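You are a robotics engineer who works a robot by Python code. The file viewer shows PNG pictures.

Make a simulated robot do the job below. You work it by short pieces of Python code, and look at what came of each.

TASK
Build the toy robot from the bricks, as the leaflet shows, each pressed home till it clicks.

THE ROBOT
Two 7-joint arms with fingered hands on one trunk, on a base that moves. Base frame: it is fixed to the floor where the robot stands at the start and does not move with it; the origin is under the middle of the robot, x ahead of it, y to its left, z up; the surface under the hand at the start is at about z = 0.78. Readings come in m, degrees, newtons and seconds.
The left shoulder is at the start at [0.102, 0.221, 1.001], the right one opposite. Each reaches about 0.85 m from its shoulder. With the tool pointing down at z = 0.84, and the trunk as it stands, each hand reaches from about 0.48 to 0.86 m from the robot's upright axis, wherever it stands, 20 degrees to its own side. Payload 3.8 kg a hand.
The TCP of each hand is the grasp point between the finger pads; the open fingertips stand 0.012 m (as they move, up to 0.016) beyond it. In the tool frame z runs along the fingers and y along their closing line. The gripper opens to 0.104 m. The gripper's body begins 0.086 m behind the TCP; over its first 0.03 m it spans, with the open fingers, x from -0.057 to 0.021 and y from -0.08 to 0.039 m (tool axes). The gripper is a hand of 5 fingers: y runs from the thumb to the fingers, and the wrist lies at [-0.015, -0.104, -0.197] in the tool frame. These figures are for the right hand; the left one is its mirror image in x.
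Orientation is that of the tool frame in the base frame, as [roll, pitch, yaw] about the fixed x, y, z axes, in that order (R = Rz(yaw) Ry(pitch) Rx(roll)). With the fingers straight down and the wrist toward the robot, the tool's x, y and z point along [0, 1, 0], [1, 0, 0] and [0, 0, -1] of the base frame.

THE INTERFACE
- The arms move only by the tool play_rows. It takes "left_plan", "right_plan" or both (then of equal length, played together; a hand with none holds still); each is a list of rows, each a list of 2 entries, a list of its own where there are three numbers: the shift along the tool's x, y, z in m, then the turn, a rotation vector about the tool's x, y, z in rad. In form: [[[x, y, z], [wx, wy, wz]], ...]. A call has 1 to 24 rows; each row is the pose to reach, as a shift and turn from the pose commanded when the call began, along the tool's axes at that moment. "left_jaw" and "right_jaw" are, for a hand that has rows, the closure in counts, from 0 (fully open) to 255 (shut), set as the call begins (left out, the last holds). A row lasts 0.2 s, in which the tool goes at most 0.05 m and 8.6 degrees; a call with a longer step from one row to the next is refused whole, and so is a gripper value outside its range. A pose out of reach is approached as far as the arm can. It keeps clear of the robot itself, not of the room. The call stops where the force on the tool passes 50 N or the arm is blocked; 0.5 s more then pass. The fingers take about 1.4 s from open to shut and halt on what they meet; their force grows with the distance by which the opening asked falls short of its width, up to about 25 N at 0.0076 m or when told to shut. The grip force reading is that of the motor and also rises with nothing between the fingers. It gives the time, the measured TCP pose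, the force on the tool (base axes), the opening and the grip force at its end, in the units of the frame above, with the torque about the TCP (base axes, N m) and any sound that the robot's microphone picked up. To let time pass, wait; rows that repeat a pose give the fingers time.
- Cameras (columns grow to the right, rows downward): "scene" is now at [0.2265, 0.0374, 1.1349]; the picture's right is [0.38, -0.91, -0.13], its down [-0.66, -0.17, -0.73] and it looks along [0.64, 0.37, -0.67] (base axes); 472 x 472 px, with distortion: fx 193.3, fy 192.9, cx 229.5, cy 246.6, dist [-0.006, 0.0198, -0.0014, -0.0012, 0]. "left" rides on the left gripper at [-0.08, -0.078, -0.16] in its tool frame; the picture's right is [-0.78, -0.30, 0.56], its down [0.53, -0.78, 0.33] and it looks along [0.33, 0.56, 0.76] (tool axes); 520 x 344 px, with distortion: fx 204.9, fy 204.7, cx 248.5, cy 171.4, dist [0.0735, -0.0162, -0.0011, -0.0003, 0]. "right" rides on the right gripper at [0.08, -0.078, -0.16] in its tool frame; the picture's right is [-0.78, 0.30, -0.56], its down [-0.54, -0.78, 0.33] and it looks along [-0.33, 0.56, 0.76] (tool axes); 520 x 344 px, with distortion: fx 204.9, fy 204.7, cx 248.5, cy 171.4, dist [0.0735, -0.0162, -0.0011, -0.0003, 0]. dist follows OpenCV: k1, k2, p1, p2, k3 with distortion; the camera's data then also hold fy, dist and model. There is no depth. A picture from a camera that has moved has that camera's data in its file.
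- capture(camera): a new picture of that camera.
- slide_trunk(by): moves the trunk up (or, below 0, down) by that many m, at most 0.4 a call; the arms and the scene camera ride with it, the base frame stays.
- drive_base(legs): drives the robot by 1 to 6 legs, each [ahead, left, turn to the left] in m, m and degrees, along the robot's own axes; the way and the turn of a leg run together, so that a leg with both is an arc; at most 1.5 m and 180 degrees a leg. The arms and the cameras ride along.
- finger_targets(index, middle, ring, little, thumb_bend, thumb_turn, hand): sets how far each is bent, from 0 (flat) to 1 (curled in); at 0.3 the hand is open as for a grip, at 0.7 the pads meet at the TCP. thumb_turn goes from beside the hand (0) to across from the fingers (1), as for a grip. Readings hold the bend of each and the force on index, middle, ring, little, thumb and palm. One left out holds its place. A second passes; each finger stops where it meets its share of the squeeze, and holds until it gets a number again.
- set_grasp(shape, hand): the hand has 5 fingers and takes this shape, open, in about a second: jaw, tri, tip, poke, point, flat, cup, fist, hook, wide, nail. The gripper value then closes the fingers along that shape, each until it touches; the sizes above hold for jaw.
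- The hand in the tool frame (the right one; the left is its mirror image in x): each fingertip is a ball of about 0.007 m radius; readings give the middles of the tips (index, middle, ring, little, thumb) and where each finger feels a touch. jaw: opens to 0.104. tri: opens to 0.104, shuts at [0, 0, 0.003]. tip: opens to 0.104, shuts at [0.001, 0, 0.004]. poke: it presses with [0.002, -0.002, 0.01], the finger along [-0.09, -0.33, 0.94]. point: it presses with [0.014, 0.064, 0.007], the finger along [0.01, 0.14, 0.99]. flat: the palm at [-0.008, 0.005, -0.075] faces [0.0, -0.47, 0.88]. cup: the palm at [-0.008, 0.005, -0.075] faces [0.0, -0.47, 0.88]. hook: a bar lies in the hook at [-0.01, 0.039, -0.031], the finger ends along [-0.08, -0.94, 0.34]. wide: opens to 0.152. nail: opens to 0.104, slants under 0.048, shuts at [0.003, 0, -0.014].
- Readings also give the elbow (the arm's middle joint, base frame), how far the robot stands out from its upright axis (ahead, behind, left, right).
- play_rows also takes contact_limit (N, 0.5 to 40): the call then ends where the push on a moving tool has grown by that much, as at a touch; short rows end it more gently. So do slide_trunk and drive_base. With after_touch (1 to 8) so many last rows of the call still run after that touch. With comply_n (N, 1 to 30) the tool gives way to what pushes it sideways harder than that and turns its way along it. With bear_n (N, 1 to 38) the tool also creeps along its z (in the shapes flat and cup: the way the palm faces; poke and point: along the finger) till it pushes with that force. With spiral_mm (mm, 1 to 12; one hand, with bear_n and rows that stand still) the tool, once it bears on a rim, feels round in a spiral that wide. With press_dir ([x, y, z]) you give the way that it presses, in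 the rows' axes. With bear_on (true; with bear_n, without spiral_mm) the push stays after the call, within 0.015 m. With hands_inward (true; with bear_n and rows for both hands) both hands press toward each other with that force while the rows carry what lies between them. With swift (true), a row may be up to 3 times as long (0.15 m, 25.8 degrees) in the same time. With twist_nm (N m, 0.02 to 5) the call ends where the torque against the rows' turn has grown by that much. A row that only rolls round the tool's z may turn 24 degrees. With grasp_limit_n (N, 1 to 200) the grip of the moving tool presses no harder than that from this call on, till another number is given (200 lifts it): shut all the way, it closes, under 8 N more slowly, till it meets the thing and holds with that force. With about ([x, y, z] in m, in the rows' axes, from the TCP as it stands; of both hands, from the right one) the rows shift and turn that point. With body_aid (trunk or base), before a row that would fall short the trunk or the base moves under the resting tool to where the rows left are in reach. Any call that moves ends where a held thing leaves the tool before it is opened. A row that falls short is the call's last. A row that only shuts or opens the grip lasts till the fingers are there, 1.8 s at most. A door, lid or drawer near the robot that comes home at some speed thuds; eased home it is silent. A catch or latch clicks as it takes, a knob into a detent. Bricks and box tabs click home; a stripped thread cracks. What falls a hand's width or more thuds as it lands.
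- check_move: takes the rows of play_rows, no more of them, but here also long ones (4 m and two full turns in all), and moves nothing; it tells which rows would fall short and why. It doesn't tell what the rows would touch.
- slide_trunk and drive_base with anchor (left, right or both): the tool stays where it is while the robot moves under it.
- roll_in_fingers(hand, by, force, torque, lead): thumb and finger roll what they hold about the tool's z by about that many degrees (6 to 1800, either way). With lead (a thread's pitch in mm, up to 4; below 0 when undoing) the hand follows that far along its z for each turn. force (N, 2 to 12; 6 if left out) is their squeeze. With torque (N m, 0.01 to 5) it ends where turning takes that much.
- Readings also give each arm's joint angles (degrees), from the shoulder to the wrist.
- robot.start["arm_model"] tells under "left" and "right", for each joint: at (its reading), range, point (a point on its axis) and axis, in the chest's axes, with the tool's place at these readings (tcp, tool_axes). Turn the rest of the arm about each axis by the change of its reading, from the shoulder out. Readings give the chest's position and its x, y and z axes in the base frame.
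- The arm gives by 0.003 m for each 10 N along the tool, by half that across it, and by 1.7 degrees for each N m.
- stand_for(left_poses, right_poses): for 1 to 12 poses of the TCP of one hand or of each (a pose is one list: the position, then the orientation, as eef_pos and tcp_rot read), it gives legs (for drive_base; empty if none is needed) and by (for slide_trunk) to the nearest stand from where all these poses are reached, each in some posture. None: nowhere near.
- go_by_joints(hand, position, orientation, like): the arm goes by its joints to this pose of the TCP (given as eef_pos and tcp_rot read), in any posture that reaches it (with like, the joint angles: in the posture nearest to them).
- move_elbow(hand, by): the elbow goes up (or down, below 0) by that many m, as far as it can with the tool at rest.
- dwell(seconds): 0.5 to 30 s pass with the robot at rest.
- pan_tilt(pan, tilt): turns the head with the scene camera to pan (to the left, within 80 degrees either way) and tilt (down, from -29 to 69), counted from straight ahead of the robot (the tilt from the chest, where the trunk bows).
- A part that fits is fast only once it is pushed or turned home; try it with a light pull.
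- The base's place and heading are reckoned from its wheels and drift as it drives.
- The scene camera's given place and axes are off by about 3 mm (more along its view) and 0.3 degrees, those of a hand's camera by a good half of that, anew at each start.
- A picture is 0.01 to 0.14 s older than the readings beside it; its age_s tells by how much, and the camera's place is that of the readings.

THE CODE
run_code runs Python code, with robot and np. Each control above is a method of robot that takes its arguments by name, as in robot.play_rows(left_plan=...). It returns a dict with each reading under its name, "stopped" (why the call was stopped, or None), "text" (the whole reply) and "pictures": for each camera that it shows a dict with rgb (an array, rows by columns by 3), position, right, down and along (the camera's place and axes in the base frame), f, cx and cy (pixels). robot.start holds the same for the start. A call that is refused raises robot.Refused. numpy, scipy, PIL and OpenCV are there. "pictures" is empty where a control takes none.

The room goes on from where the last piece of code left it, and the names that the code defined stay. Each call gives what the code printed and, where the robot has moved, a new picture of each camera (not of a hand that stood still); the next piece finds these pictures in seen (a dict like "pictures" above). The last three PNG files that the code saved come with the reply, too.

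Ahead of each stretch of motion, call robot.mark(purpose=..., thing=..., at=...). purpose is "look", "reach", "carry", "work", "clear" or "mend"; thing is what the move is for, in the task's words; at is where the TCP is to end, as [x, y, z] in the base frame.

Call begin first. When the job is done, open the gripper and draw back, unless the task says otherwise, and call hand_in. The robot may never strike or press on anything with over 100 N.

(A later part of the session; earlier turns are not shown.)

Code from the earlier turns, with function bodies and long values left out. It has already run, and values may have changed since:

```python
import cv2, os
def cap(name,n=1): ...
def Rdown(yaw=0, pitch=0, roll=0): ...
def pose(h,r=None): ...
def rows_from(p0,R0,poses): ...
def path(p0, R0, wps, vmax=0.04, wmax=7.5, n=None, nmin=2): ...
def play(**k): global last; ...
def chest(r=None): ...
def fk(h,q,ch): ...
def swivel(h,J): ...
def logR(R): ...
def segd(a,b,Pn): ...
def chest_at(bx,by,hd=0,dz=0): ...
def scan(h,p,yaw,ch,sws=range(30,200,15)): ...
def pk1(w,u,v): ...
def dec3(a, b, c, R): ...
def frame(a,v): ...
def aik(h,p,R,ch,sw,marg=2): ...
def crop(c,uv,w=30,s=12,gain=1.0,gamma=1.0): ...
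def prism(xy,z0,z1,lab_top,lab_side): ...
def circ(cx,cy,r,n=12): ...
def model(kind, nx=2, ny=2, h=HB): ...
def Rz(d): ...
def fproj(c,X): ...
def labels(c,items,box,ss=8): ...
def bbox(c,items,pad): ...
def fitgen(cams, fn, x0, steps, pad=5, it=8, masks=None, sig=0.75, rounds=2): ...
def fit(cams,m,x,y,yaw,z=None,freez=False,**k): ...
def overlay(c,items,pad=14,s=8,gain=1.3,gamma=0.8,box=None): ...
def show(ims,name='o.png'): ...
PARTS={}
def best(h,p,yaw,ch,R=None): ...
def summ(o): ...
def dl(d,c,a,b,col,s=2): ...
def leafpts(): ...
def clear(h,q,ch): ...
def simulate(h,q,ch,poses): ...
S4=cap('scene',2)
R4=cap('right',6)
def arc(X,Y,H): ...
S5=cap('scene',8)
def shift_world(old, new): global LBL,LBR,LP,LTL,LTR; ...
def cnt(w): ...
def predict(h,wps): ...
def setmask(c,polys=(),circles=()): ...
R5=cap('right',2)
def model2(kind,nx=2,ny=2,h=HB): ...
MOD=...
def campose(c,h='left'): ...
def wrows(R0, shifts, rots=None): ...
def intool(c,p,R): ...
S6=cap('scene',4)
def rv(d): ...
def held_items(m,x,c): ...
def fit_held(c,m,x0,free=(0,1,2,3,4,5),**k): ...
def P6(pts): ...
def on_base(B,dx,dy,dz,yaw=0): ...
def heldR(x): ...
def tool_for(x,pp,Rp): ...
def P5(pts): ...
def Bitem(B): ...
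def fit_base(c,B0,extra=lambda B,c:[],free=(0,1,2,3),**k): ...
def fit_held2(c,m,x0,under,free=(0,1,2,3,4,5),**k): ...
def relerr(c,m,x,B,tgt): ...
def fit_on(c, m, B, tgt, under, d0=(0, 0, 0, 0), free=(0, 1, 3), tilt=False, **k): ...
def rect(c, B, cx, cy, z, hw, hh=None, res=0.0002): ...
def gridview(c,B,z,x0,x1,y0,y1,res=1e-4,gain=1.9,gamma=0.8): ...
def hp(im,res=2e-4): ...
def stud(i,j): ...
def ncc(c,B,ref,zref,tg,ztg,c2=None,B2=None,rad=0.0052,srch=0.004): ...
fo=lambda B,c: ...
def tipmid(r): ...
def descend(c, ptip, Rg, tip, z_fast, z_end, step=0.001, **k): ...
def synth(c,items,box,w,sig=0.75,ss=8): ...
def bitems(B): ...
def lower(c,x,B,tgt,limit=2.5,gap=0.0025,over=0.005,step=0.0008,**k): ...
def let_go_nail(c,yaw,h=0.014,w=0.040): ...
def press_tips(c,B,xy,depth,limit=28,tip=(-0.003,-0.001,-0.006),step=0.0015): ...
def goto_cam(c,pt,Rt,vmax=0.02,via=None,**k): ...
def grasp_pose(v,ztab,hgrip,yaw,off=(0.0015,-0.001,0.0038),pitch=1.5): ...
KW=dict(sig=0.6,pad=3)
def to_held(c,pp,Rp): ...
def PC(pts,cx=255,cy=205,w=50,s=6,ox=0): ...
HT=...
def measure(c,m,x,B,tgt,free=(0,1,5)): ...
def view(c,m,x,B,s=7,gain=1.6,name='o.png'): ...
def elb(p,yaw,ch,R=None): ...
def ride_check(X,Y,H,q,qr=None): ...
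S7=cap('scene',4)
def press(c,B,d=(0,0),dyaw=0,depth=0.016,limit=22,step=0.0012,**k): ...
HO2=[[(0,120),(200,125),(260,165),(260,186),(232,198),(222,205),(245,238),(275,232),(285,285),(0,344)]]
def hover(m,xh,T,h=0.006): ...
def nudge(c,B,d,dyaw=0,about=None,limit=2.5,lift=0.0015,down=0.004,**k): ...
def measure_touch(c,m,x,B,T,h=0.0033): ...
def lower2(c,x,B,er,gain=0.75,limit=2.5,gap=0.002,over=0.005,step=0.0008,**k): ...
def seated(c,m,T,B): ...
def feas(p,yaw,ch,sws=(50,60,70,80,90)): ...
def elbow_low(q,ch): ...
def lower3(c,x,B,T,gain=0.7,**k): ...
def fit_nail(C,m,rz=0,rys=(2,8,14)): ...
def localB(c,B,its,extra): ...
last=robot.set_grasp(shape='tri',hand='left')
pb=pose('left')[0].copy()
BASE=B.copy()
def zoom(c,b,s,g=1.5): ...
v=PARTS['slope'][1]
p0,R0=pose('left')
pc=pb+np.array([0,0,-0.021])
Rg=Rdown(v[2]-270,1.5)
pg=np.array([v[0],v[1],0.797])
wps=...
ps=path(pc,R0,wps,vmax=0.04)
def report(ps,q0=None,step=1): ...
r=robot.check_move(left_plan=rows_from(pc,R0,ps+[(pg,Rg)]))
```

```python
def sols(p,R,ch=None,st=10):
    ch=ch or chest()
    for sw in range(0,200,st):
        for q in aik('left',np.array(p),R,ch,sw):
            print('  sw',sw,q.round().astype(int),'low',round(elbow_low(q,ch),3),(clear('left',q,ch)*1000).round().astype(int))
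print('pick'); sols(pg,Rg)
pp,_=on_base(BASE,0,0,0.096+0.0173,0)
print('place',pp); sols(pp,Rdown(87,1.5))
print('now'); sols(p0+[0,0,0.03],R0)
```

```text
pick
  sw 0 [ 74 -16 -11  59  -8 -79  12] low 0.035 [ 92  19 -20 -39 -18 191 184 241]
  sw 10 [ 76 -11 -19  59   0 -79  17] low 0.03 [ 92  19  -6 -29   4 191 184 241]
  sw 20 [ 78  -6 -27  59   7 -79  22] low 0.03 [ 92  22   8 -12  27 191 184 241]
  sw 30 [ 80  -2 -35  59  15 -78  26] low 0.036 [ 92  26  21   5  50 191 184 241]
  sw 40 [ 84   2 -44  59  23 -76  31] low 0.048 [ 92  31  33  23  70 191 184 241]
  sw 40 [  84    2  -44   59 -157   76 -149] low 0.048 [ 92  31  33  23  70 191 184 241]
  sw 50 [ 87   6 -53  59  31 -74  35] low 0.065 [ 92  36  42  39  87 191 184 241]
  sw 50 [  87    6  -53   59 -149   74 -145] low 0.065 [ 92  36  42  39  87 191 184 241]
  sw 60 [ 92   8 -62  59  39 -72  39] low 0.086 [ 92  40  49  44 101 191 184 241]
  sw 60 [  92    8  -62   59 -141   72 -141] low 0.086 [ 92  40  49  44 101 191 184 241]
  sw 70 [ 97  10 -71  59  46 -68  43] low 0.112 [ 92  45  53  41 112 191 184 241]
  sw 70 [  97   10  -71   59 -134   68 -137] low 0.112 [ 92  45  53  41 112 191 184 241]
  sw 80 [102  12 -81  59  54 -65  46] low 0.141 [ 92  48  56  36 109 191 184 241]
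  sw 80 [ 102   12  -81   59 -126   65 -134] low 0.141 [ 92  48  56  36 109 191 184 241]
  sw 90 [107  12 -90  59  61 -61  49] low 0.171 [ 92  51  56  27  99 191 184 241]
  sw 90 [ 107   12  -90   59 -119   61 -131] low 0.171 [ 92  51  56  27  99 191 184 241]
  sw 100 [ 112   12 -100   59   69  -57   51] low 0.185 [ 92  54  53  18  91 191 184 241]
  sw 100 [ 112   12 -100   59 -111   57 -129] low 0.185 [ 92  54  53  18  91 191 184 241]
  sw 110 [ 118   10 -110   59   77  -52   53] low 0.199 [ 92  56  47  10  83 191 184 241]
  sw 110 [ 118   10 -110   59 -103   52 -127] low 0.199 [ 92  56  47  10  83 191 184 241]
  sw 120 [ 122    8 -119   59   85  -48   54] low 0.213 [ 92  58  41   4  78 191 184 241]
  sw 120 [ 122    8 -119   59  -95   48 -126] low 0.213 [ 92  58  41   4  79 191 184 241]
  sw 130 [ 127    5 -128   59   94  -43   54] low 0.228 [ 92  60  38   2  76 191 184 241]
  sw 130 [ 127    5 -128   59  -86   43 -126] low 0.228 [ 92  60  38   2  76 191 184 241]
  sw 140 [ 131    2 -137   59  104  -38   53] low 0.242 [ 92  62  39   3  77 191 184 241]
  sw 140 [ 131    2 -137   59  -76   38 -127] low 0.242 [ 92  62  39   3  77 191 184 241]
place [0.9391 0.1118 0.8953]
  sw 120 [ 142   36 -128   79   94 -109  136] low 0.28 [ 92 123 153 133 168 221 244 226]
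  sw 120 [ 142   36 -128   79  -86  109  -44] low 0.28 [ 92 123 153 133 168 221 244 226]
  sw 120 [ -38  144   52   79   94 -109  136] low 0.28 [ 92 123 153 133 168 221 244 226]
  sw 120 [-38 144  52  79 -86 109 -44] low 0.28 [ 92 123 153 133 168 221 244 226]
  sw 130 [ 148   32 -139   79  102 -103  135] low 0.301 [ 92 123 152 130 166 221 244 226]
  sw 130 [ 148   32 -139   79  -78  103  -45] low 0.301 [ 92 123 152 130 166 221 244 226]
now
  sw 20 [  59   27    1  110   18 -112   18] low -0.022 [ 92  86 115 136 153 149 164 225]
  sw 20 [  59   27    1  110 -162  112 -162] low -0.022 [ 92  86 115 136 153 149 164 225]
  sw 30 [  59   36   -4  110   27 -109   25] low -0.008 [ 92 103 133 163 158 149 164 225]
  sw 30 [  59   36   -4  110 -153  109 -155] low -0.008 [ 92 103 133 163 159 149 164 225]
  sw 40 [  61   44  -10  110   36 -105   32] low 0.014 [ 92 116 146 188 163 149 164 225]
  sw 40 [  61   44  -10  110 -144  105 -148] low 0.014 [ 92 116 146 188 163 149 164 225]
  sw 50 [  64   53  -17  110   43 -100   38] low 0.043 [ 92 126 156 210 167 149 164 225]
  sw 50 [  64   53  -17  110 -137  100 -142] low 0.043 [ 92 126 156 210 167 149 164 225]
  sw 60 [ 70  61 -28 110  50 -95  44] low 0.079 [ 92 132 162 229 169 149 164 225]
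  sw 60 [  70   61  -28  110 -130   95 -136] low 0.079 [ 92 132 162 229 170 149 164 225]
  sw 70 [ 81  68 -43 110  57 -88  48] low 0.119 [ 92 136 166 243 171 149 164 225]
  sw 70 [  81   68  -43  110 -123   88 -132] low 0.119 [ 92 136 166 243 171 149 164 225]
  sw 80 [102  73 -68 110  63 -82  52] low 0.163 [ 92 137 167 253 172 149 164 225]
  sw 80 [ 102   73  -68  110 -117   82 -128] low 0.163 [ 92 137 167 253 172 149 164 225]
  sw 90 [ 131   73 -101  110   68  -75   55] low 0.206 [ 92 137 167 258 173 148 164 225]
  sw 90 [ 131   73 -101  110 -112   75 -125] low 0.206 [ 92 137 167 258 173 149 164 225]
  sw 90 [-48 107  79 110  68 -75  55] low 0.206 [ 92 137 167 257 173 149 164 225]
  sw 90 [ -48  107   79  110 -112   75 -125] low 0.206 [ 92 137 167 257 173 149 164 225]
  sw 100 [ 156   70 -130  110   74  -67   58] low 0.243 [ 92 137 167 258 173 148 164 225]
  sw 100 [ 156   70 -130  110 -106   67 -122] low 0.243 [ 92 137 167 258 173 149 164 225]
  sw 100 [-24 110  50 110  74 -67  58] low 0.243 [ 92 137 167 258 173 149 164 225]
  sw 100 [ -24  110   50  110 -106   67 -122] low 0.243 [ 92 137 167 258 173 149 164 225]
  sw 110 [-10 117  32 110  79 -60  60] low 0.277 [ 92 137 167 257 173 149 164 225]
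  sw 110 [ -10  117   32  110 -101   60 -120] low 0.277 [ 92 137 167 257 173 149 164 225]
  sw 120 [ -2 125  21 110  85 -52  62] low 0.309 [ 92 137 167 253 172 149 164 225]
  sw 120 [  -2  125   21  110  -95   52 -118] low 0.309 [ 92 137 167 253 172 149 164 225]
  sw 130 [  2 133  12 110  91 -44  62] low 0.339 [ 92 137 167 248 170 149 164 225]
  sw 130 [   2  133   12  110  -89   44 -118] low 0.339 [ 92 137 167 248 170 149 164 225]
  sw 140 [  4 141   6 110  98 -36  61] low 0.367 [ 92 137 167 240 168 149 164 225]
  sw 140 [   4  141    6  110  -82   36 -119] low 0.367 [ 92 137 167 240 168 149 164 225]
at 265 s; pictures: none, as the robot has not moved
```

```python
ch=chest()
def jline(q0,q1,n=10):
    for t in np.linspace(0,1,n+1):
        q=q0+(q1-q0)*t; p,T,J,A=fk('left',q,ch)
        print(round(t,1),p.round(3),'zaxis',T[:,2].round(2),'yaw',round(np.degrees(np.arctan2(T[1,1],T[0,1]))),'low',round(elbow_low(q,ch),3),(clear('left',q,ch)*1000).round().astype(int))
q0=simulate('left',last['left_joint angles'],ch,path(p0,R0,[(np.array([0.94,0.112,0.93]),R0)],n=6))[-1][0]; print(q0.round())
for ptx,yaw,sw in (((0.969,-0.25,0.86),-26,65),((0.955,-0.10,0.93),-20,70),((0.95,0.0,0.94),-15,70)):
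    q1=[q for q in aik('left',np.array(ptx),Rdown(yaw,1.5),ch,sw) if q[1]<90 and q[5]<0][0]; print(ptx,q1.round()); jline(q0,q1)
```

```text
[  0. 126.  22. 109.  89. -54.  58.]
(0.969, -0.25, 0.86) [100.   9. -64.  58.  46. -75.  39.]
0.0 [0.94  0.112 0.93 ] zaxis [ 0.04 -0.   -1.  ] yaw -4 low 0.316 [ 92 137 167 255 181 158 171 221]
0.1 [0.97  0.202 0.941] zaxis [ 0.09 -0.1  -0.99] yaw 7 low 0.279 [ 92 137 167 287 240 216 223 277]
0.2 [0.985 0.269 0.918] zaxis [ 0.11 -0.2  -0.97] yaw 15 low 0.231 [ 92 137 167 306 286 265 271 327]
0.3 [0.995 0.296 0.871] zaxis [ 0.09 -0.29 -0.95] yaw 20 low 0.178 [ 92 137 167 305 313 299 306 365]
0.4 [1.006 0.279 0.816] zaxis [ 0.04 -0.38 -0.92] yaw 20 low 0.119 [ 92 137 167 287 321 315 326 386]
0.5 [1.018 0.221 0.77 ] zaxis [-0.04 -0.44 -0.9 ] yaw 16 low 0.07 [ 92 137 167 257 309 315 331 359]
0.6 [1.028 0.133 0.745] zaxis [-0.12 -0.45 -0.88] yaw 9 low 0.041 [ 92 129 159 218 279 303 323 326]
0.7 [1.029 0.03  0.744] zaxis [-0.19 -0.41 -0.89] yaw 0 low 0.034 [ 92 112 142 175 240 284 300 299]
0.8 [ 1.019 -0.074  0.767] zaxis [-0.2  -0.31 -0.93] yaw -9 low 0.049 [ 92  88 117 129 197 256 276 287]
0.9 [ 0.999 -0.17   0.807] zaxis [-0.14 -0.17 -0.98] yaw -18 low 0.083 [ 92  63  85  80 152 238 258 286]
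1.0 [ 0.969 -0.25   0.86 ] zaxis [ 0.02 -0.01 -1.  ] yaw -26 low 0.129 [ 92  43  47  30 104 185 193 250]
(0.955, -0.1, 0.93) [103.  36. -63.  88.  56. -87.  45.]
0.0 [0.94  0.112 0.93 ] zaxis [ 0.04 -0.   -1.  ] yaw -4 low 0.316 [ 92 137 167 255 181 158 171 221]
0.1 [0.955 0.186 0.942] zaxis [ 0.07 -0.06 -1.  ] yaw 5 low 0.29 [ 92 137 167 285 222 197 204 256]
0.2 [0.96  0.238 0.933] zaxis [ 0.07 -0.12 -0.99] yaw 11 low 0.254 [ 92 137 167 304 256 230 233 288]
0.3 [0.962 0.262 0.909] zaxis [ 0.06 -0.2  -0.98] yaw 15 low 0.215 [ 92 137 167 311 277 252 254 310]
0.4 [0.966 0.257 0.88 ] zaxis [ 0.02 -0.27 -0.96] yaw 15 low 0.173 [ 92 137 167 304 284 262 265 321]
0.5 [0.973 0.224 0.855] zaxis [-0.03 -0.32 -0.95] yaw 12 low 0.132 [ 92 137 167 287 279 259 266 321]
0.6 [0.98  0.17  0.842] zaxis [-0.08 -0.33 -0.94] yaw 7 low 0.103 [ 92 137 167 262 261 246 258 303]
0.7 [0.984 0.103 0.845] zaxis [-0.12 -0.31 -0.94] yaw 1 low 0.089 [ 92 134 164 232 234 227 244 277]
0.8 [0.981 0.031 0.862] zaxis [-0.12 -0.24 -0.96] yaw -6 low 0.093 [ 92 125 155 198 202 207 227 259]
0.9 [ 0.972 -0.038  0.892] zaxis [-0.08 -0.14 -0.99] yaw -13 low 0.114 [ 92 111 141 160 167 194 214 251]
1.0 [ 0.955 -0.1    0.93 ] zaxis [ 0.02 -0.01 -1.  ] yaw -20 low 0.149 [ 92  95 125 117 136 175 182 239]
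(0.95, 0.0, 0.94) [100.  51. -58.  99.  60. -89.  44.]
0.0 [0.94  0.112 0.93 ] zaxis [ 0.04 -0.   -1.  ] yaw -4 low 0.316 [ 92 137 167 255 181 158 171 221]
0.1 [0.949 0.178 0.943] zaxis [ 0.07 -0.03 -1.  ] yaw 3 low 0.296 [ 92 137 167 283 215 189 195 247]
0.2 [0.95  0.226 0.941] zaxis [ 0.07 -0.07 -0.99] yaw 9 low 0.268 [ 92 137 167 302 242 215 217 272]
0.3 [0.949 0.253 0.927] zaxis [ 0.06 -0.13 -0.99] yaw 12 low 0.235 [ 92 137 167 312 261 234 232 289]
0.4 [0.949 0.257 0.907] zaxis [ 0.03 -0.18 -0.98] yaw 13 low 0.201 [ 92 137 167 312 269 243 241 298]
0.5 [0.952 0.239 0.889] zaxis [-0.   -0.22 -0.98] yaw 11 low 0.167 [ 92 137 167 302 267 242 241 298]
0.6 [0.956 0.205 0.878] zaxis [-0.04 -0.24 -0.97] yaw 8 low 0.138 [ 92 137 167 286 255 232 234 290]
0.7 [0.96  0.158 0.878] zaxis [-0.06 -0.23 -0.97] yaw 3 low 0.12 [ 92 137 167 264 235 215 223 276]
0.8 [0.961 0.105 0.889] zaxis [-0.07 -0.19 -0.98] yaw -3 low 0.114 [ 92 135 165 239 210 195 209 260]
0.9 [0.958 0.051 0.91 ] zaxis [-0.04 -0.11 -0.99] yaw -9 low 0.123 [ 92 130 160 210 182 178 196 243]
1.0 [ 0.95 -0.    0.94] zaxis [ 0.03 -0.01 -1.  ] yaw -15 low 0.145 [ 92 122 152 178 156 168 181 229]
at 265 s; pictures: none, as the robot has not moved
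```

```python
import time
ch=chest(); hov=(pg+[0,0,0.04],Rg)
qs=simulate('left',last['left_joint angles'],ch,path(p0,R0,[(np.array([0.94,0.112,0.90]),R0)],n=4))[-1][0]
def trial(V,q0=qs):
    wps=[(np.array(V[:3]),Rdown(V[3],V[4],V[5])),(np.array([0.94,0.02,0.925]),Rdown(V[6],1.5)),hov]
    ps=path(np.array([0.94,0.112,0.90]),R0,wps,vmax=0.04)
    Q=simulate('left',q0,ch,ps); q=np.array([a for a,b in Q]); ok=all(b for a,b in Q)
    dq=np.abs(np.diff(np.r_[[q0],q],axis=0)).max()
    return ok and q[-1][1]<90,len(ps),dq,q
rng=np.random.default_rng(0); res=[]; t0=time.time()
while time.time()-t0<40:
    V=[rng.uniform(0.78,0.95),rng.uniform(0.12,0.32),rng.uniform(0.90,0.98),rng.uniform(-80,10),rng.uniform(-15,15),rng.uniform(-25,25),rng.uniform(-50,-15)]
    ok,n,dq,q=trial(V); res.append((ok,n,dq,V,q[-1]))
good=sorted([r for r in res if r[0]],key=lambda r:r[1]+r[2]/8); print(len(res),len(good))
for g_ in good[:15]: print(g_[1],round(g_[2]),np.round(g_[3],2),g_[4].round())
```

```text
455 208
18 17 [  0.84   0.14   0.95 -15.51  -3.83 -14.43 -35.68] [ 93.   6. -55.  59.  35. -77.  35.]
19 15 [  0.88   0.16   0.96 -31.19   4.7   -2.35 -34.65] [ 92.   6. -54.  59.  35. -77.  35.]
18 24 [  0.94   0.18   0.91 -23.78  11.89  -6.68 -37.87] [ 93.   6. -55.  59.  35. -77.  35.]
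19 21 [  0.93   0.22   0.91 -14.42  -1.68 -20.87 -33.04] [ 93.   7. -56.  59.  36. -77.  36.]
19 26 [  0.82   0.15   0.96  -4.03   5.33  -6.56 -29.85] [ 93.   6. -54.  59.  35. -77.  35.]
19 28 [  0.9    0.2    0.94 -20.92   4.45 -12.96 -33.69] [ 93.   6. -55.  59.  36. -77.  36.]
20 21 [  0.92   0.19   0.92 -14.71  -0.72 -17.54 -46.94] [ 93.   6. -55.  59.  36. -77.  36.]
20 25 [  0.86   0.23   0.91 -14.06  -1.38   6.01 -19.78] [ 92.   5. -53.  59.  34. -78.  35.]
19 33 [  0.85   0.17   0.96 -22.07   6.77 -20.86 -37.65] [ 93.   6. -55.  59.  36. -77.  35.]
19 34 [  0.87   0.21   0.92 -24.59   6.64   8.51 -18.28] [ 92.   6. -53.  59.  34. -77.  35.]
19 34 [  0.86   0.2    0.95 -17.72  12.09   4.6  -18.29] [ 92.   6. -53.  59.  34. -77.  35.]
19 36 [  0.83   0.16   0.9   -5.89  14.17 -18.72 -19.91] [ 92.   6. -53.  59.  34. -77.  35.]
19 38 [  0.84   0.18   0.94 -24.89   3.32  -5.86 -30.2 ] [ 92.   6. -54.  59.  34. -77.  35.]
21 23 [  0.84   0.15   0.91   6.9  -12.94 -18.81 -16.16] [ 93.   6. -55.  59.  36. -77.  36.]
21 23 [  0.81   0.2    0.91 -14.67 -12.37  -5.25 -19.43] [ 92.   6. -53.  59.  34. -77.  35.]
at 265 s; pictures: none, as the robot has not moved
```

```python
def full(V):
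    wps=[(np.array([p0[0],p0[1],0.874]),R0),(np.array([p0[0]-0.002,p0[1]+0.001,0.90]),R0),(np.array(V[:3]),Rdown(V[3],V[4],V[5])),(np.array([0.94,0.02,0.925]),Rdown(V[6],1.5)),hov]
    return path(pc,R0,wps,vmax=0.04)
for V in ([0.88,0.16,0.96,-31,3,-2,-35],[0.88,0.19,0.93,-30,1.5,0,-35]):
    ps=full(V); print(len(ps)); report(ps)
    r=robot.check_move(left_plan=rows_from(pc,R0,ps)); print(r['text'][:300])
```

```text
22
[0.94  0.112 0.863] [ -6 125  18 112  79 -48  67] True sw 122 low 0.303 [ 92 137 167 247 165 143 160 235]
[0.939 0.112 0.888] [ -3 125  19 111  83 -50  63] True sw 121 low 0.308 [ 92 137 167 252 168 145 161 227]
[0.933 0.116 0.912] [  1 123  19 111  86 -53  59] True sw 119 low 0.309 [ 92 137 167 260 174 149 160 219]
[0.919 0.127 0.93 ] [  8 117  17 113  89 -55  48] True sw 112 low 0.293 [ 92 137 167 280 184 156 148 209]
[0.902 0.142 0.946] [ 17 109  14 114  93 -59  34] True sw 101 low 0.26 [ 92 137 167 300 200 170 132 201]
[0.887 0.154 0.956] [ 27  99  10 114  95 -66  22] True sw 89 low 0.217 [ 92 137 167 310 217 184 127 197]
[0.88 0.16 0.96] [ 33  93   9 114  94 -71  15] True sw 81 low 0.187 [ 92 137 167 309 227 190 128 196]
[0.885 0.15  0.958] [ 27 101   9 113 100 -63  14] True sw 91 low 0.226 [ 92 137 167 311 225 189 127 196]
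[0.898 0.125 0.952] [ 15 110  16 110 105 -55  14] True sw 102 low 0.266 [ 92 137 167 296 215 184 127 199]
[0.915 0.09  0.943] [  3 119  22 107 109 -48  15] True sw 112 low 0.296 [ 92 137 167 271 203 178 133 206]
[0.931 0.052 0.934] [ -5 127  27 103 111 -43  17] True sw 119 low 0.314 [ 92 137 167 243 191 175 145 217]
[0.94  0.019 0.925] [-11 133  29 100 112 -40  20] True sw 124 low 0.323 [ 92 137 167 219 181 174 153 227]
[ 0.945 -0.01   0.916] [-15 138  31  98 113 -38  23] True sw 128 low 0.328 [ 92 137 167 198 171 174 158 228]
[ 0.95  -0.039  0.908] [-19 143  33  95 113 -36  26] True sw 132 low 0.331 [ 92 137 167 177 163 177 163 232]
[ 0.955 -0.069  0.899] [-23 147  35  92 112 -36  30] False sw 133 low 0.328 [ 92 135 165 157 155 180 169 239]
[ 0.959 -0.099  0.889] [-30 147  43  88 105 -39  36] False sw 129 low 0.308 [ 92 128 158 140 151 186 179 250]
[ 0.963 -0.128  0.88 ] [-38 147  52  84  97 -44  41] False sw 122 low 0.284 [ 92 118 147 122 147 192 190 260]
[ 0.965 -0.159  0.87 ] [-46 147  62  80  88 -49  45] False sw 114 low 0.257 [ 92 108 136 108 145 201 206 272]
[ 0.968 -0.189  0.859] [-55 147  72  75  80 -55  47] False sw 106 low 0.231 [ 92 101 129  99 146 214 228 286]
[ 0.969 -0.219  0.848] [-61 147  80  72  72 -60  50] False sw 99 low 0.211 [ 92  96 124  97 150 227 247 298]
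[ 0.969 -0.243  0.84 ] [-66 147  85  70  67 -63  52] False sw 94 low 0.199 [ 92  94 122  97 153 236 256 305]
[ 0.969 -0.25   0.837] [-66 147  87  69  65 -64  53] False sw 93 low 0.198 [ 92  94 122  97 154 238 258 309]
left hand would fall short: row 18, 19, 20, 21, 22 (row 18: joint 2 at its end (1 is at the shoulder); short by 0.01 m and 0.0 degrees; another posture of the arm reaches the last pose; with body_aid the robot looks for a place from which the rows are in reach)
left fingertips at the last pose, as n
23
[0.94  0.112 0.863] [ -6 125  18 112  79 -48  67] True sw 122 low 0.303 [ 92 137 167 247 165 143 160 235]
[0.939 0.112 0.888] [ -3 125  19 111  83 -50  63] True sw 121 low 0.308 [ 92 137 167 252 168 145 161 227]
[0.934 0.117 0.907] [  1 123  19 112  85 -52  59] True sw 119 low 0.308 [ 92 137 167 260 173 148 160 220]
[0.919 0.135 0.917] [  8 116  15 114  87 -54  48] True sw 111 low 0.287 [ 92 137 167 282 183 155 146 213]
[0.902 0.16  0.924] [ 22 105   8 115  89 -60  33] True sw 98 low 0.243 [ 92 137 167 306 201 171 130 209]
[0.886 0.181 0.929] [ 55  97 -19 115  91 -66  19] True sw 87 low 0.2 [ 92 137 167 317 221 190 127 209]
[0.88 0.19 0.93] [ 57 101 -23 115  98 -62  11] True sw 91 low 0.217 [ 92 137 167 326 232 199 129 211]
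[0.884 0.18  0.93 ] [ 55  97 -20 114  95 -65  11] True sw 87 low 0.201 [ 92 137 167 318 230 197 128 210]
[0.895 0.156 0.929] [ 55  81 -12 112  84 -78  13] True sw 71 low 0.135 [ 92 137 167 289 220 190 125 207]
[0.908 0.122 0.928] [ 64  68 -17 110  75 -86  14] True sw 60 low 0.094 [ 92 137 167 254 205 182 126 208]
[0.922 0.083 0.927] [ 72  60 -24 106  69 -89  15] True sw 56 low 0.081 [ 92 132 162 227 191 175 135 212]
[0.934 0.046 0.926] [ 77  53 -29 103  64 -90  16] True sw 54 low 0.077 [ 92 124 154 202 179 174 147 221]
[0.941 0.014 0.925] [ 80  48 -32 100  60 -91  17] True sw 53 low 0.076 [ 92 117 147 182 169 174 154 227]
[ 0.946 -0.016  0.922] [ 82  43 -35  97  57 -90  19] True sw 52 low 0.075 [ 92 109 139 166 161 176 160 230]
[ 0.951 -0.045  0.916] [ 84  39 -38  94  54 -90  20] True sw 52 low 0.076 [ 92 101 131 149 154 180 164 235]
[ 0.955 -0.074  0.909] [ 86  35 -40  91  51 -89  22] True sw 51 low 0.076 [ 92  91 121 133 149 182 169 242]
[ 0.959 -0.103  0.9  ] [ 87  30 -43  87  48 -88  24] True sw 51 low 0.076 [ 92  82 111 117 145 184 173 249]
[ 0.963 -0.133  0.89 ] [ 88  26 -45  83  45 -86  26] True sw 52 low 0.077 [ 92  73 100 101 142 185 178 258]
[ 0.965 -0.162  0.878] [ 89  21 -48  78  43 -84  28] True sw 52 low 0.078 [ 92  64  88  85 139 186 182 264]
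[ 0.968 -0.192  0.865] [ 90  16 -50  73  40 -82  30] True sw 52 low 0.08 [ 92  55  74  69 133 186 187 258]
[ 0.969 -0.221  0.852] [ 91  11 -52  66  37 -80  32] True sw 52 low 0.083 [ 92  45  58  53 115 186 191 251]
[ 0.969 -0.243  0.841] [ 92   7 -53  61  35 -78  34] True sw 52 low 0.086 [ 92  39  45  41 100 185 190 248]
[ 0.969 -0.25   0.837] [ 92   6 -53  59  34 -77  35] True sw 52 low 0.088 [ 92  36  40  38  95 185 190 246]
every row is in reach
left fingertips at the last pose, as now bent (base frame): [[0.981, -0.267, 0.832], [0.988, -0.252, 0.833], [0.974, -0.226, 0.901], [0.977, -0.214, 0.905], [0.949, -0.242, 0.833]]
at 265 s; pictures: scene
```

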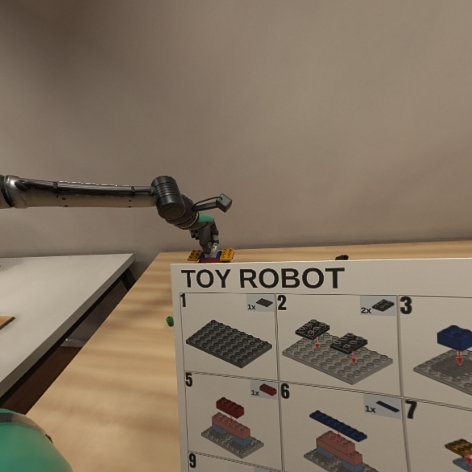

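```python
for xx,yy in ((0.90,0.19),(0.90,0.21),(0.88,0.17),(0.88,0.19),(0.88,0.21),(0.86,0.17),(0.86,0.19),(0.86,0.21)):
    o=[]
    for yw in (-20,-30,-40):
        ps=full([xx,yy,0.925,yw,1.5,0,-33])
        if len(ps)>24: ps=ps[:20]+ps[-1:]
        Q=simulate('left',last['left_joint angles'],ch,ps); q=np.array([a for a,b in Q])
        r=robot.check_move(left_plan=rows_from(pc,R0,ps))
        o.append((len(ps),int(q[-1][1]<90),int(np.abs(np.diff(q,axis=0)).max()),'every row' in r['text']))
    print(xx,yy,o)
```

```text
0.9 0.19 [(20, 0, 24, False), (23, 1, 16, False), (21, 0, 20, False)]
0.9 0.21 [(21, 1, 32, False), (23, 1, 22, True), (21, 1, 28, False)]
0.88 0.17 [(19, 1, 22, False), (22, 1, 23, True), (21, 1, 23, False)]
0.88 0.19 [(20, 1, 29, True), (23, 1, 28, True), (21, 1, 27, True)]
0.88 0.21 [(21, 1, 35, True), (24, 0, 22, True), (21, 1, 27, True)]
0.86 0.17 [(20, 1, 35, True), (23, 1, 33, True), (21, 1, 26, True)]
0.86 0.19 [(20, 1, 30, True), (23, 0, 26, True), (21, 0, 28, True)]
0.86 0.21 [(21, 1, 35, True), (24, 1, 26, True), (21, 1, 28, True)]
at 265 s; pictures: scene
```

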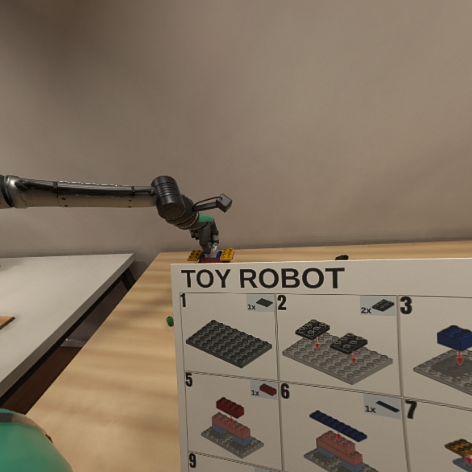

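```python
wps=[(np.array([p0[0],p0[1],0.874]),R0),(np.array([p0[0]-0.002,p0[1]+0.001,0.90]),R0),(np.array([0.87,0.185,0.925]),Rdown(-30,1.5)),(np.array([0.94,0.02,0.925]),Rdown(-32,1.5))]
ps=path(pc,R0,wps,vmax=0.04); ps=[(pc+[0,0,0.009],R0),(pc+[0,0,0.016],R0)]+[q for q in ps if q[0][2]>pc[2]+0.02]
print(len(ps),[np.round(q[0],3).tolist() for q in ps[:5]])
rr=robot.check_move(left_plan=rows_from(pc,R0,ps+[hov])); print(rr['text'][:200])
if 'every row' in rr['text']:
    robot.mark(purpose='reach',thing='black 2x2 slope',at=[float(a) for a in pg])
    r=play(left_plan=rows_from(pc,R0,ps),left_jaw=cnt(0.056))
    print('swivel',swivel('left',fk('left',np.array(last['left_joint angles']),chest())[2]))
    report(path(*pose('left'),[(np.array([0.962,-0.15,0.89]),Rdown(-28,1.5)),hov],vmax=0.04)+[(pg,Rg)])
```

```text
15 [[0.94, 0.112, 0.864], [0.94, 0.112, 0.871], [0.939, 0.112, 0.888], [0.934, 0.116, 0.905], [0.918, 0.133, 0.914]]
every row is in reach
left fingertips at the last pose, as now bent (base frame): [[0.981, -0.267, 0.832], [0.988, -0.252, 0.833], [0.974, -0.226, 0.901], [0.977, -0.214, 0.905], [0.949, -0.242, 0.833
t 268.3 stopped: None
left [0.94, 0.019, 0.9251] [179.8, 0.3, 57.8] F [0.1, 0.3, -0.6] T [0.01, 0.03, 0.0] open 0.0558 grip 0.0 ff [0.0, 0.0, 0.0, 0.0, 0.0, 0.0]
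  joints [81.7, 48.9, -34.1, 100.2, 60.9, -91.8, 20.7] elbow [0.6946, 0.303, 0.9321]
  >> left joints allow a turn about the tool's z of: [100.0, -140.0]
swivel 54.206334110655185
[0.942 0.009 0.925] [ 82  47 -35  99  60 -92  21] True sw 54 low 0.082 [ 91 115 145 179 167 174 160 227]
[ 0.946 -0.023  0.921] [ 84  43 -38  97  56 -91  24] True sw 54 low 0.082 [ 91 107 137 162 157 175 164 230]
[ 0.952 -0.063  0.914] [ 87  37 -42  93  51 -91  27] True sw 53 low 0.082 [ 91  95 125 140 148 177 169 238]
[ 0.957 -0.103  0.904] [ 88  31 -45  88  47 -89  29] True sw 53 low 0.082 [ 91  83 112 118 142 179 174 246]
[ 0.961 -0.141  0.893] [ 90  25 -48  83  44 -87  31] True sw 54 low 0.084 [ 91  70  97  96 138 180 179 255]
[ 0.965 -0.179  0.879] [ 91  19 -50  76  41 -85  33] True sw 54 low 0.086 [ 91  59  80  75 134 181 184 261]
[ 0.967 -0.215  0.86 ] [ 92  13 -53  69  38 -81  35] True sw 54 low 0.088 [ 91  47  62  57 121 183 190 252]
[ 0.969 -0.242  0.843] [ 93   8 -54  62  36 -78  36] True sw 54 low 0.089 [ 91  39  48  44 105 184 190 248]
[ 0.969 -0.25   0.837] [ 93   7 -55  60  36 -77  36] True sw 54 low 0.09 [ 91  36  42  40  99 185 190 246]
[ 0.969 -0.25   0.797] [ 89   7 -56  60  34 -74  37] True sw 54 low 0.072 [ 91  37  45  46  95 191 184 241]
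at 268 s; pictures: scene, right, left
```

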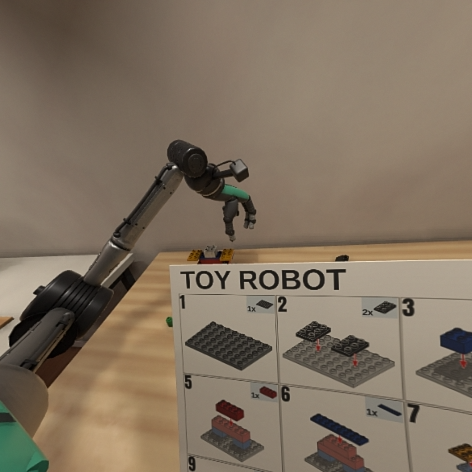

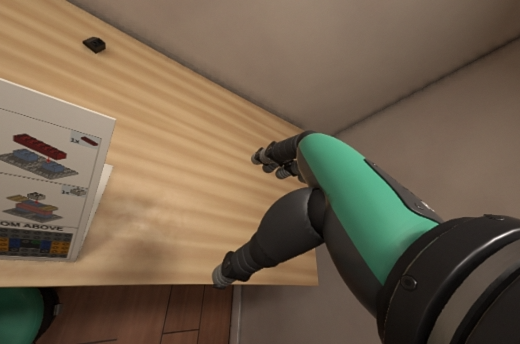

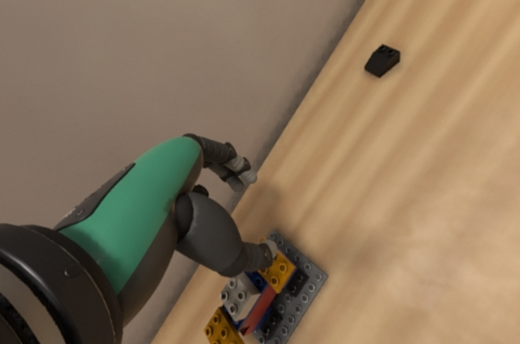

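```python
C=cap('left'); setmask(C,HO2)
w,e=fit([C],'slope',*v,z=0.7815,**KW); print(w,e)
show([overlay(C,[('slope',np.array([w[0],w[1],0.7815]),Rz(w[2]))],s=10,gain=3,gamma=0.7),zoom(C,(350,30,415,90),10,3)])
print(MOD['slope'])
```

```text
[  0.9687  -0.2524 243.822 ] 5.405039151559886
[[(array([[-0.0159, -0.0159,  0.    ],
       [ 0.0159, -0.0159,  0.    ],
       [ 0.0159, -0.0159,  0.0192],
       [ 0.    , -0.0159,  0.0192],
       [-0.0159, -0.0159,  0.0034]]), array([ 0., -1.,  0.]), 1), (array([[-0.0159,  0.0159,  0.    ],
       [ 0.0159,  0.0159,  0.    ],
       [ 0.0159,  0.0159,  0.0192],
       [ 0.    ,  0.0159,  0.0192],
       [-0.0159,  0.0159,  0.0034]]), array([0., 1., 0.]), 3), (array([[ 0.0159, -0.0159,  0.    ],
       [ 0.0159,  0.0159,  0.    ],
       [ 0.0159,  0.0159,  0.0192],
       [ 0.0159, -0.0159,  0.0192]]), array([1., 0., 0.]), 2), (array([[ 0.0159, -0.0159,  0.0192],
       [ 0.0159,  0.0159,  0.0192],
       [ 0.    ,  0.0159,  0.0192],
       [ 0.    , -0.0159,  0.0192]]), array([0., 0., 1.]), 0), (array([[ 0.    , -0.0159,  0.0192],
       [ 0.    ,  0.0159,  0.0192],
       [-0.0159,  0.0159,  0.0034],
       [-0.0159, -0.0159,  0.0034]]), array([-0.7049,  0.    ,  0.7093]), 4), (array([[-0.0159, -0.0159,  0.0034],
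       [-0.0159,  0.0159,  0.0034],
       [-0.0159,  0.0159,  0.    ],
       [-0.0159, -0.0159,  0.    ]]), array([-1.,  0.,  0.]), 4)], [(array([[ 0.0129, -0.008 ,  0.0226],
       [ 0.0122, -0.0056,  0.0226],
       [ 0.0104, -0.0038,  0.0226],
       [ 0.008 , -0.0031,  0.0226],
       [ 0.0056, -0.0038,  0.0226],
       [ 0.0038, -0.0056,  0.0226],
       [ 0.0031, -0.008 ,  0.0226],
       [ 0.0038, -0.0104,  0.0226],
       [ 0.0056, -0.0122,  0.0226],
       [ 0.008 , -0.0129,  0.0226],
       [ 0.0104, -0.0122,  0.0226],
       [ 0.0122, -0.0104,  0.0226]]), array([0., 0., 1.]), 5), (array([[ 0.0129, -0.008 ,  0.0192],
       [ 0.0122, -0.0056,  0.0192],
       [ 0.0122, -0.0056,  0.0226],
       [ 0.0129, -0.008 ,  0.0226]]), array([0.9659, 0.2588, 0.    ]), 6), (array([[ 0.0122, -0.0056,  0.0192],
       [ 0.0104, -0.0038,  0.0192],
       [ 0.0104, -0.0038,  0.0226],
       [ 0.0122, -0.0056,  0.0226]]), array([0.7071, 0.7071, 0.    ]), 6), (array([[ 0.0104, -0.0038,  0.0192],
       [ 0.008 , -0.0031,  0.0192],
       [ 0.008 , -0.0031,  0.0226],
       [ 0.0104, -0.0038,  0.0226]]), array([0.2588, 0.9659, 0.    ]), 6), (array([[ 0.008 , -0.0031,  0.0192],
       [ 0.0056, -0.0038,  0.0192],
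       [ 0.0056, -0.0038,  0.0226],
       [ 0.008 , -0.0031,  0.0226]]), array([-0.2588,  0.9659,  0.    ]), 7), (array([[ 0.0056, -0.0038,  0.0192],
       [ 0.0038, -0.0056,  0.0192],
       [ 0.0038, -0.0056,  0.0226],
       [ 0.0056, -0.0038,  0.0226]]), array([-0.7071,  0.7071,  0.    ]), 7), (array([[ 0.0038, -0.0056,  0.0192],
       [ 0.0031, -0.008 ,  0.0192],
       [ 0.0031, -0.008 ,  0.0226],
       [ 0.0038, -0.0056,  0.0226]]), array([-0.9659,  0.2588,  0.    ]), 7), (array([[ 0.0031, -0.008 ,  0.0192],
       [ 0.0038, -0.0104,  0.0192],
       [ 0.0038, -0.0104,  0.0226],
       [ 0.0031, -0.008 ,  0.0226]]), array([-0.9659, -0.2588,  0.    ]), 8), (array([[ 0.0038, -0.0104,  0.0192],
       [ 0.0056, -0.0122,  0.0192],
       [ 0.0056, -0.0122,  0.0226],
       [ 0.0038, -0.0104,  0.0226]]), array([-0.7071, -0.7071,  0.    ]), 8), (array([[ 0.0056, -0.0122,  0.0192],
       [ 0.008 , -0.0129,  0.0192],
       [ 0.008 , -0.0129,  0.0226],
       [ 0.0056, -0.0122,  0.0226]]), array([-0.2588, -0.9659,  0.    ]), 8), (array([[ 0.008 , -0.0129,  0.0192],
       [ 0.0104, -0.0122,  0.0192],
       [ 0.0104, -0.0122,  0.0226],
       [ 0.008 , -0.0129,  0.0226]]), array([ 0.2588, -0.9659,  0.    ]), 9), (array([[ 0.0104, -0.0122,  0.0192],
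       [ 0.0122, -0.0104,  0.0192],
       [ 0.0122, -0.0104,  0.0226],
       [ 0.0104, -0.0122,  0.0226]]), array([ 0.7071, -0.7071,  0.    ]), 9), (array([[ 0.0122, -0.0104,  0.0192],
       [ 0.0129, -0.008 ,  0.0192],
       [ 0.0129, -0.008 ,  0.0226],
       [ 0.0122, -0.0104,  0.0226]]), array([ 0.9659, -0.2588,  0.    ]), 9), (array([[ 0.011 , -0.008 ,  0.0226],
       [ 0.0106, -0.0065,  0.0226],
       [ 0.0095, -0.0054,  0.0226],
       [ 0.008 , -0.005 ,  0.0226],
       [ 0.0065, -0.0054,  0.0226],
       [ 0.0054, -0.0065,  0.0226],
       [ 0.005 , -0.008 ,  0.0226],
       [ 0.0054, -0.0095,  0.0226],
       [ 0.0065, -0.0106,  0.0226],
       [ 0.008 , -0.011 ,  0.0226],
       [ 0.0095, -0.0106,  0.0226],
       [ 0.0106, -0.0095,  0.0226]]), array([0., 0., 1.]), 10)], [(array([[0.0129, 0.008 , 0.0226],
       [0.0122, 0.0104, 0.0226],
       [0.0104, 0.0122, 0.0226],
       [0.008 , 0.0129, 0.0226],
       [0.0056, 0.0122, 0.0226],
       [0.0038, 0.0104, 0.0226],
       [0.0031, 0.008 , 0.0226],
       [0.0038, 0.0056, 0.0226],
       [0.0056, 0.0038, 0.0226],
       [0.008 , 0.0031, 0.0226],
       [0.0104, 0.0038, 0.0226],
       [0.0122, 0.0056, 0.0226]]), array([0., 0., 1.]), 5), (array([[0.0129, 0.008 , 0.0192],
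       [0.0122, 0.0104, 0.0192],
       [0.0122, 0.0104, 0.0226],
       [0.0129, 0.008 , 0.0226]]), array([0.9659, 0.2588, 0.    ]), 6), (array([[0.0122, 0.0104, 0.0192],
       [0.0104, 0.0122, 0.0192],
       [0.0104, 0.0122, 0.0226],
       [0.0122, 0.0104, 0.0226]]), array([0.7071, 0.7071, 0.    ]), 6), (array([[0.0104, 0.0122, 0.0192],
       [0.008 , 0.0129, 0.0192],
       [0.008 , 0.0129, 0.0226],
       [0.0104, 0.0122, 0.0226]]), array([0.2588, 0.9659, 0.    ]), 6), (array([[0.008 , 0.0129, 0.0192],
       [0.0056, 0.0122, 0.0192],
       [0.0056, 0.0122, 0.0226],
       [0.008 , 0.0129, 0.0226]]), array([-0.2588,  0.9659,  0.    ]), 7), (array([[0.0056, 0.0122, 0.0192],
       [0.0038, 0.0104, 0.0192],
       [0.0038, 0.0104, 0.0226],
       [0.0056, 0.0122, 0.0226]]), array([-0.7071,  0.7071,  0.    ]), 7), (array([[0.0038, 0.0104, 0.0192],
       [0.0031, 0.008 , 0.0192],
       [0.0031, 0.008 , 0.0226],
       [0.0038, 0.0104, 0.0226]]), array([-0.9659,  0.2588,  0.    ]), 7), (array([[0.0031, 0.008 , 0.0192],
       [0.0038, 0.0056, 0.0192],
       [0.0038, 0.0056, 0.0226],
       [0.0031, 0.008 , 0.0226]]), array([-0.9659, -0.2588,  0.    ]), 8), (array([[0.0038, 0.0056, 0.0192],
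       [0.0056, 0.0038, 0.0192],
       [0.0056, 0.0038, 0.0226],
       [0.0038, 0.0056, 0.0226]]), array([-0.7071, -0.7071,  0.    ]), 8), (array([[0.0056, 0.0038, 0.0192],
       [0.008 , 0.0031, 0.0192],
       [0.008 , 0.0031, 0.0226],
       [0.0056, 0.0038, 0.0226]]), array([-0.2588, -0.9659,  0.    ]), 8), (array([[0.008 , 0.0031, 0.0192],
       [0.0104, 0.0038, 0.0192],
       [0.0104, 0.0038, 0.0226],
       [0.008 , 0.0031, 0.0226]]), array([ 0.2588, -0.9659,  0.    ]), 9), (array([[0.0104, 0.0038, 0.0192],
       [0.0122, 0.0056, 0.0192],
       [0.0122, 0.0056, 0.0226],
       [0.0104, 0.0038, 0.0226]]), array([ 0.7071, -0.7071,  0.    ]), 9), (array([[0.0122, 0.0056, 0.0192],
       [0.0129, 0.008 , 0.0192],
       [0.0129, 0.008 , 0.0226],
       [0.0122, 0.0056, 0.0226]]), array([ 0.9659, -0.2588,  0.    ]), 9), (array([[0.011 , 0.008 , 0.0226],
       [0.0106, 0.0095, 0.0226],
       [0.0095, 0.0106, 0.0226],
       [0.008 , 0.011 , 0.0226],
       [0.0065, 0.0106, 0.0226],
       [0.0054, 0.0095, 0.0226],
       [0.005 , 0.008 , 0.0226],
       [0.0054, 0.0065, 0.0226],
       [0.0065, 0.0054, 0.0226],
       [0.008 , 0.005 , 0.0226],
       [0.0095, 0.0054, 0.0226],
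       [0.0106, 0.0065, 0.0226]]), array([0., 0., 1.]), 10)]]
at 268 s; pictures: o.png
```

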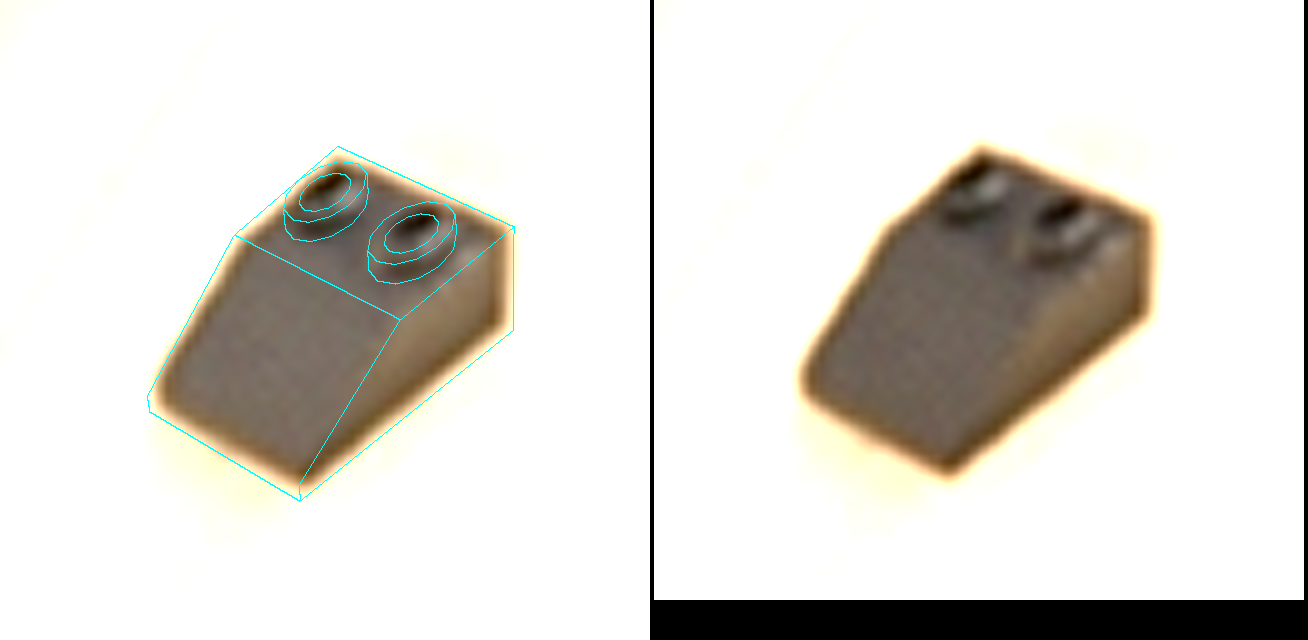

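```python
OFFS=(0.004,-0.0008,0.0038)
pg,Rg=grasp_pose(w,0.7815,0.0098,w[2]-270,off=OFFS); print(pg)
ps=path(*pose('left'),[(np.array([0.961,-0.15,0.89]),Rdown(-28,1.5)),(pg+[0,0,0.034],Rg)],vmax=0.035)
r=play(left_plan=rows_from(*pose('left'),ps))
q=np.array(last['left_joint angles']); print((clear('left',q,chest())*1000).round(),elbow_low(q,chest()))
C=cap('left'); setmask(C,HO2)
w2,e=fit([C],'slope',*w,z=0.7815,freez=True,**KW); print(w2,e)
w3,e=fit([C],'slope',*w,z=0.7815,**KW); print(w3,e)
show([overlay(C,[('slope',np.array([w2[0],w2[1],w2[3]]),Rz(w2[2]))],s=9,gain=2,gamma=0.7)])
```

```text
[ 0.9675 -0.2563  0.7951]
t 270.8 stopped: None
left [0.9685, -0.2556, 0.8298] [178.4, -0.2, 63.8] F [0.3, -0.4, -0.5] T [0.03, -0.01, 0.0] open 0.0558 grip 0.0 ff [0.1, 0.1, 0.0, 0.0, 0.0, 0.0]
  joints [92.3, 5.7, -55.1, 59.3, 34.5, -76.6, 36.0] elbow [0.7135, 0.0789, 0.9374]
  >> left joints allow a turn about the tool's z of: [60.0, -50.0]
[ 91.  35.  40.  39.  95. 182. 186. 243.] 0.0865911819517502
[  0.9682  -0.2536 245.3037   0.7832] 3.265584556422807
[  0.9692  -0.2534 245.5649] 3.317570510256903
at 271 s; pictures: scene, left, o.png
```

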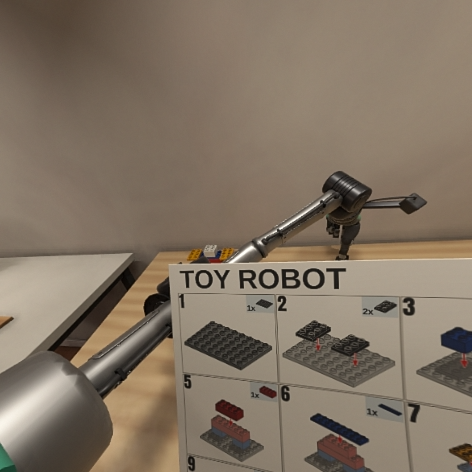

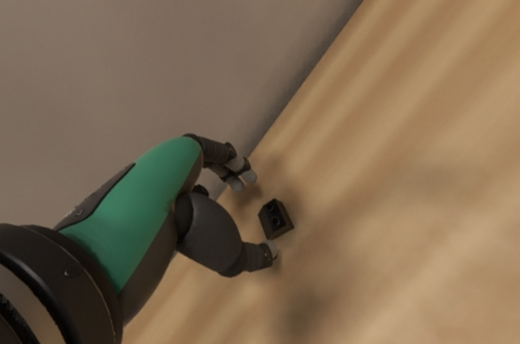

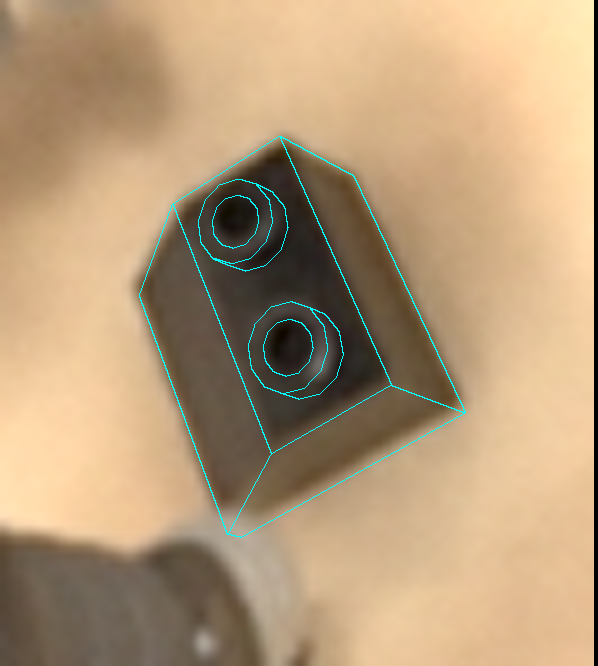

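```python
print(campose(C)[0],pose('left')[0])
pg,Rg=grasp_pose(w3,0.7812,0.0098,w3[2]-270,off=OFFS); print(pg)
r=goto_cam(C,pg,Rg,vmax=0.008,left_jaw=cnt(0.048))
C=cap('left'); setmask(C,HT)
w4,e=fit([C],'slope',*w3,z=0.7815,freez=True,**KW); print(w4,e)
w5,e=fit([C],'slope',*w3,z=0.7812,**KW); print(w5,e)
p,R=campose(C); print(p,'base in tool',R.T@(np.array([w4[0],w4[1],w4[3]])-p)*1000,R.T@(np.array([w5[0],w5[1],0.7812])-p)*1000, last['left_fingertips'])
show([overlay(C,[('slope',np.array([w4[0],w4[1],w4[3]]),Rz(w4[2]))],s=8,pad=22,gain=2,gamma=0.7)])
```

```text
[ 0.9689 -0.2563  0.8313] [ 0.9685 -0.2556  0.8298]
[ 0.9682 -0.2573  0.7948]
t 272.2 stopped: None
left [0.9689, -0.2573, 0.7931] [178.5, 0.3, 65.4] F [-0.3, 0.1, 0.2] T [0.04, -0.01, -0.01] open 0.0481 grip 0.0 ff [0.1, 0.0, 0.0, 0.1, 0.1, 0.0]
  joints [88.9, 5.4, -56.0, 58.8, 32.1, -73.9, 38.6] elbow [0.7044, 0.0774, 0.92]
  >> left joints allow a turn about the tool's z of: [60.0, -50.0]
[  0.9673  -0.2549 245.7198   0.7814] 1.9867240660499355
[  0.9674  -0.2549 245.6692] 1.9919560548997286
[ 0.9666 -0.2598  0.7949] base in tool [ 4.7659 -1.708  13.4512] [ 4.8563 -1.6373 13.6396] [[-0.009, 0.0308, 0.0042], [0.0092, 0.031, 0.0039], [0.024, -0.0068, -0.0539], [0.0354, -0.0085, -0.0626], [0.0005, -0.0308, 0.0027]]
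at 272 s; pictures: scene, left, o.png
```

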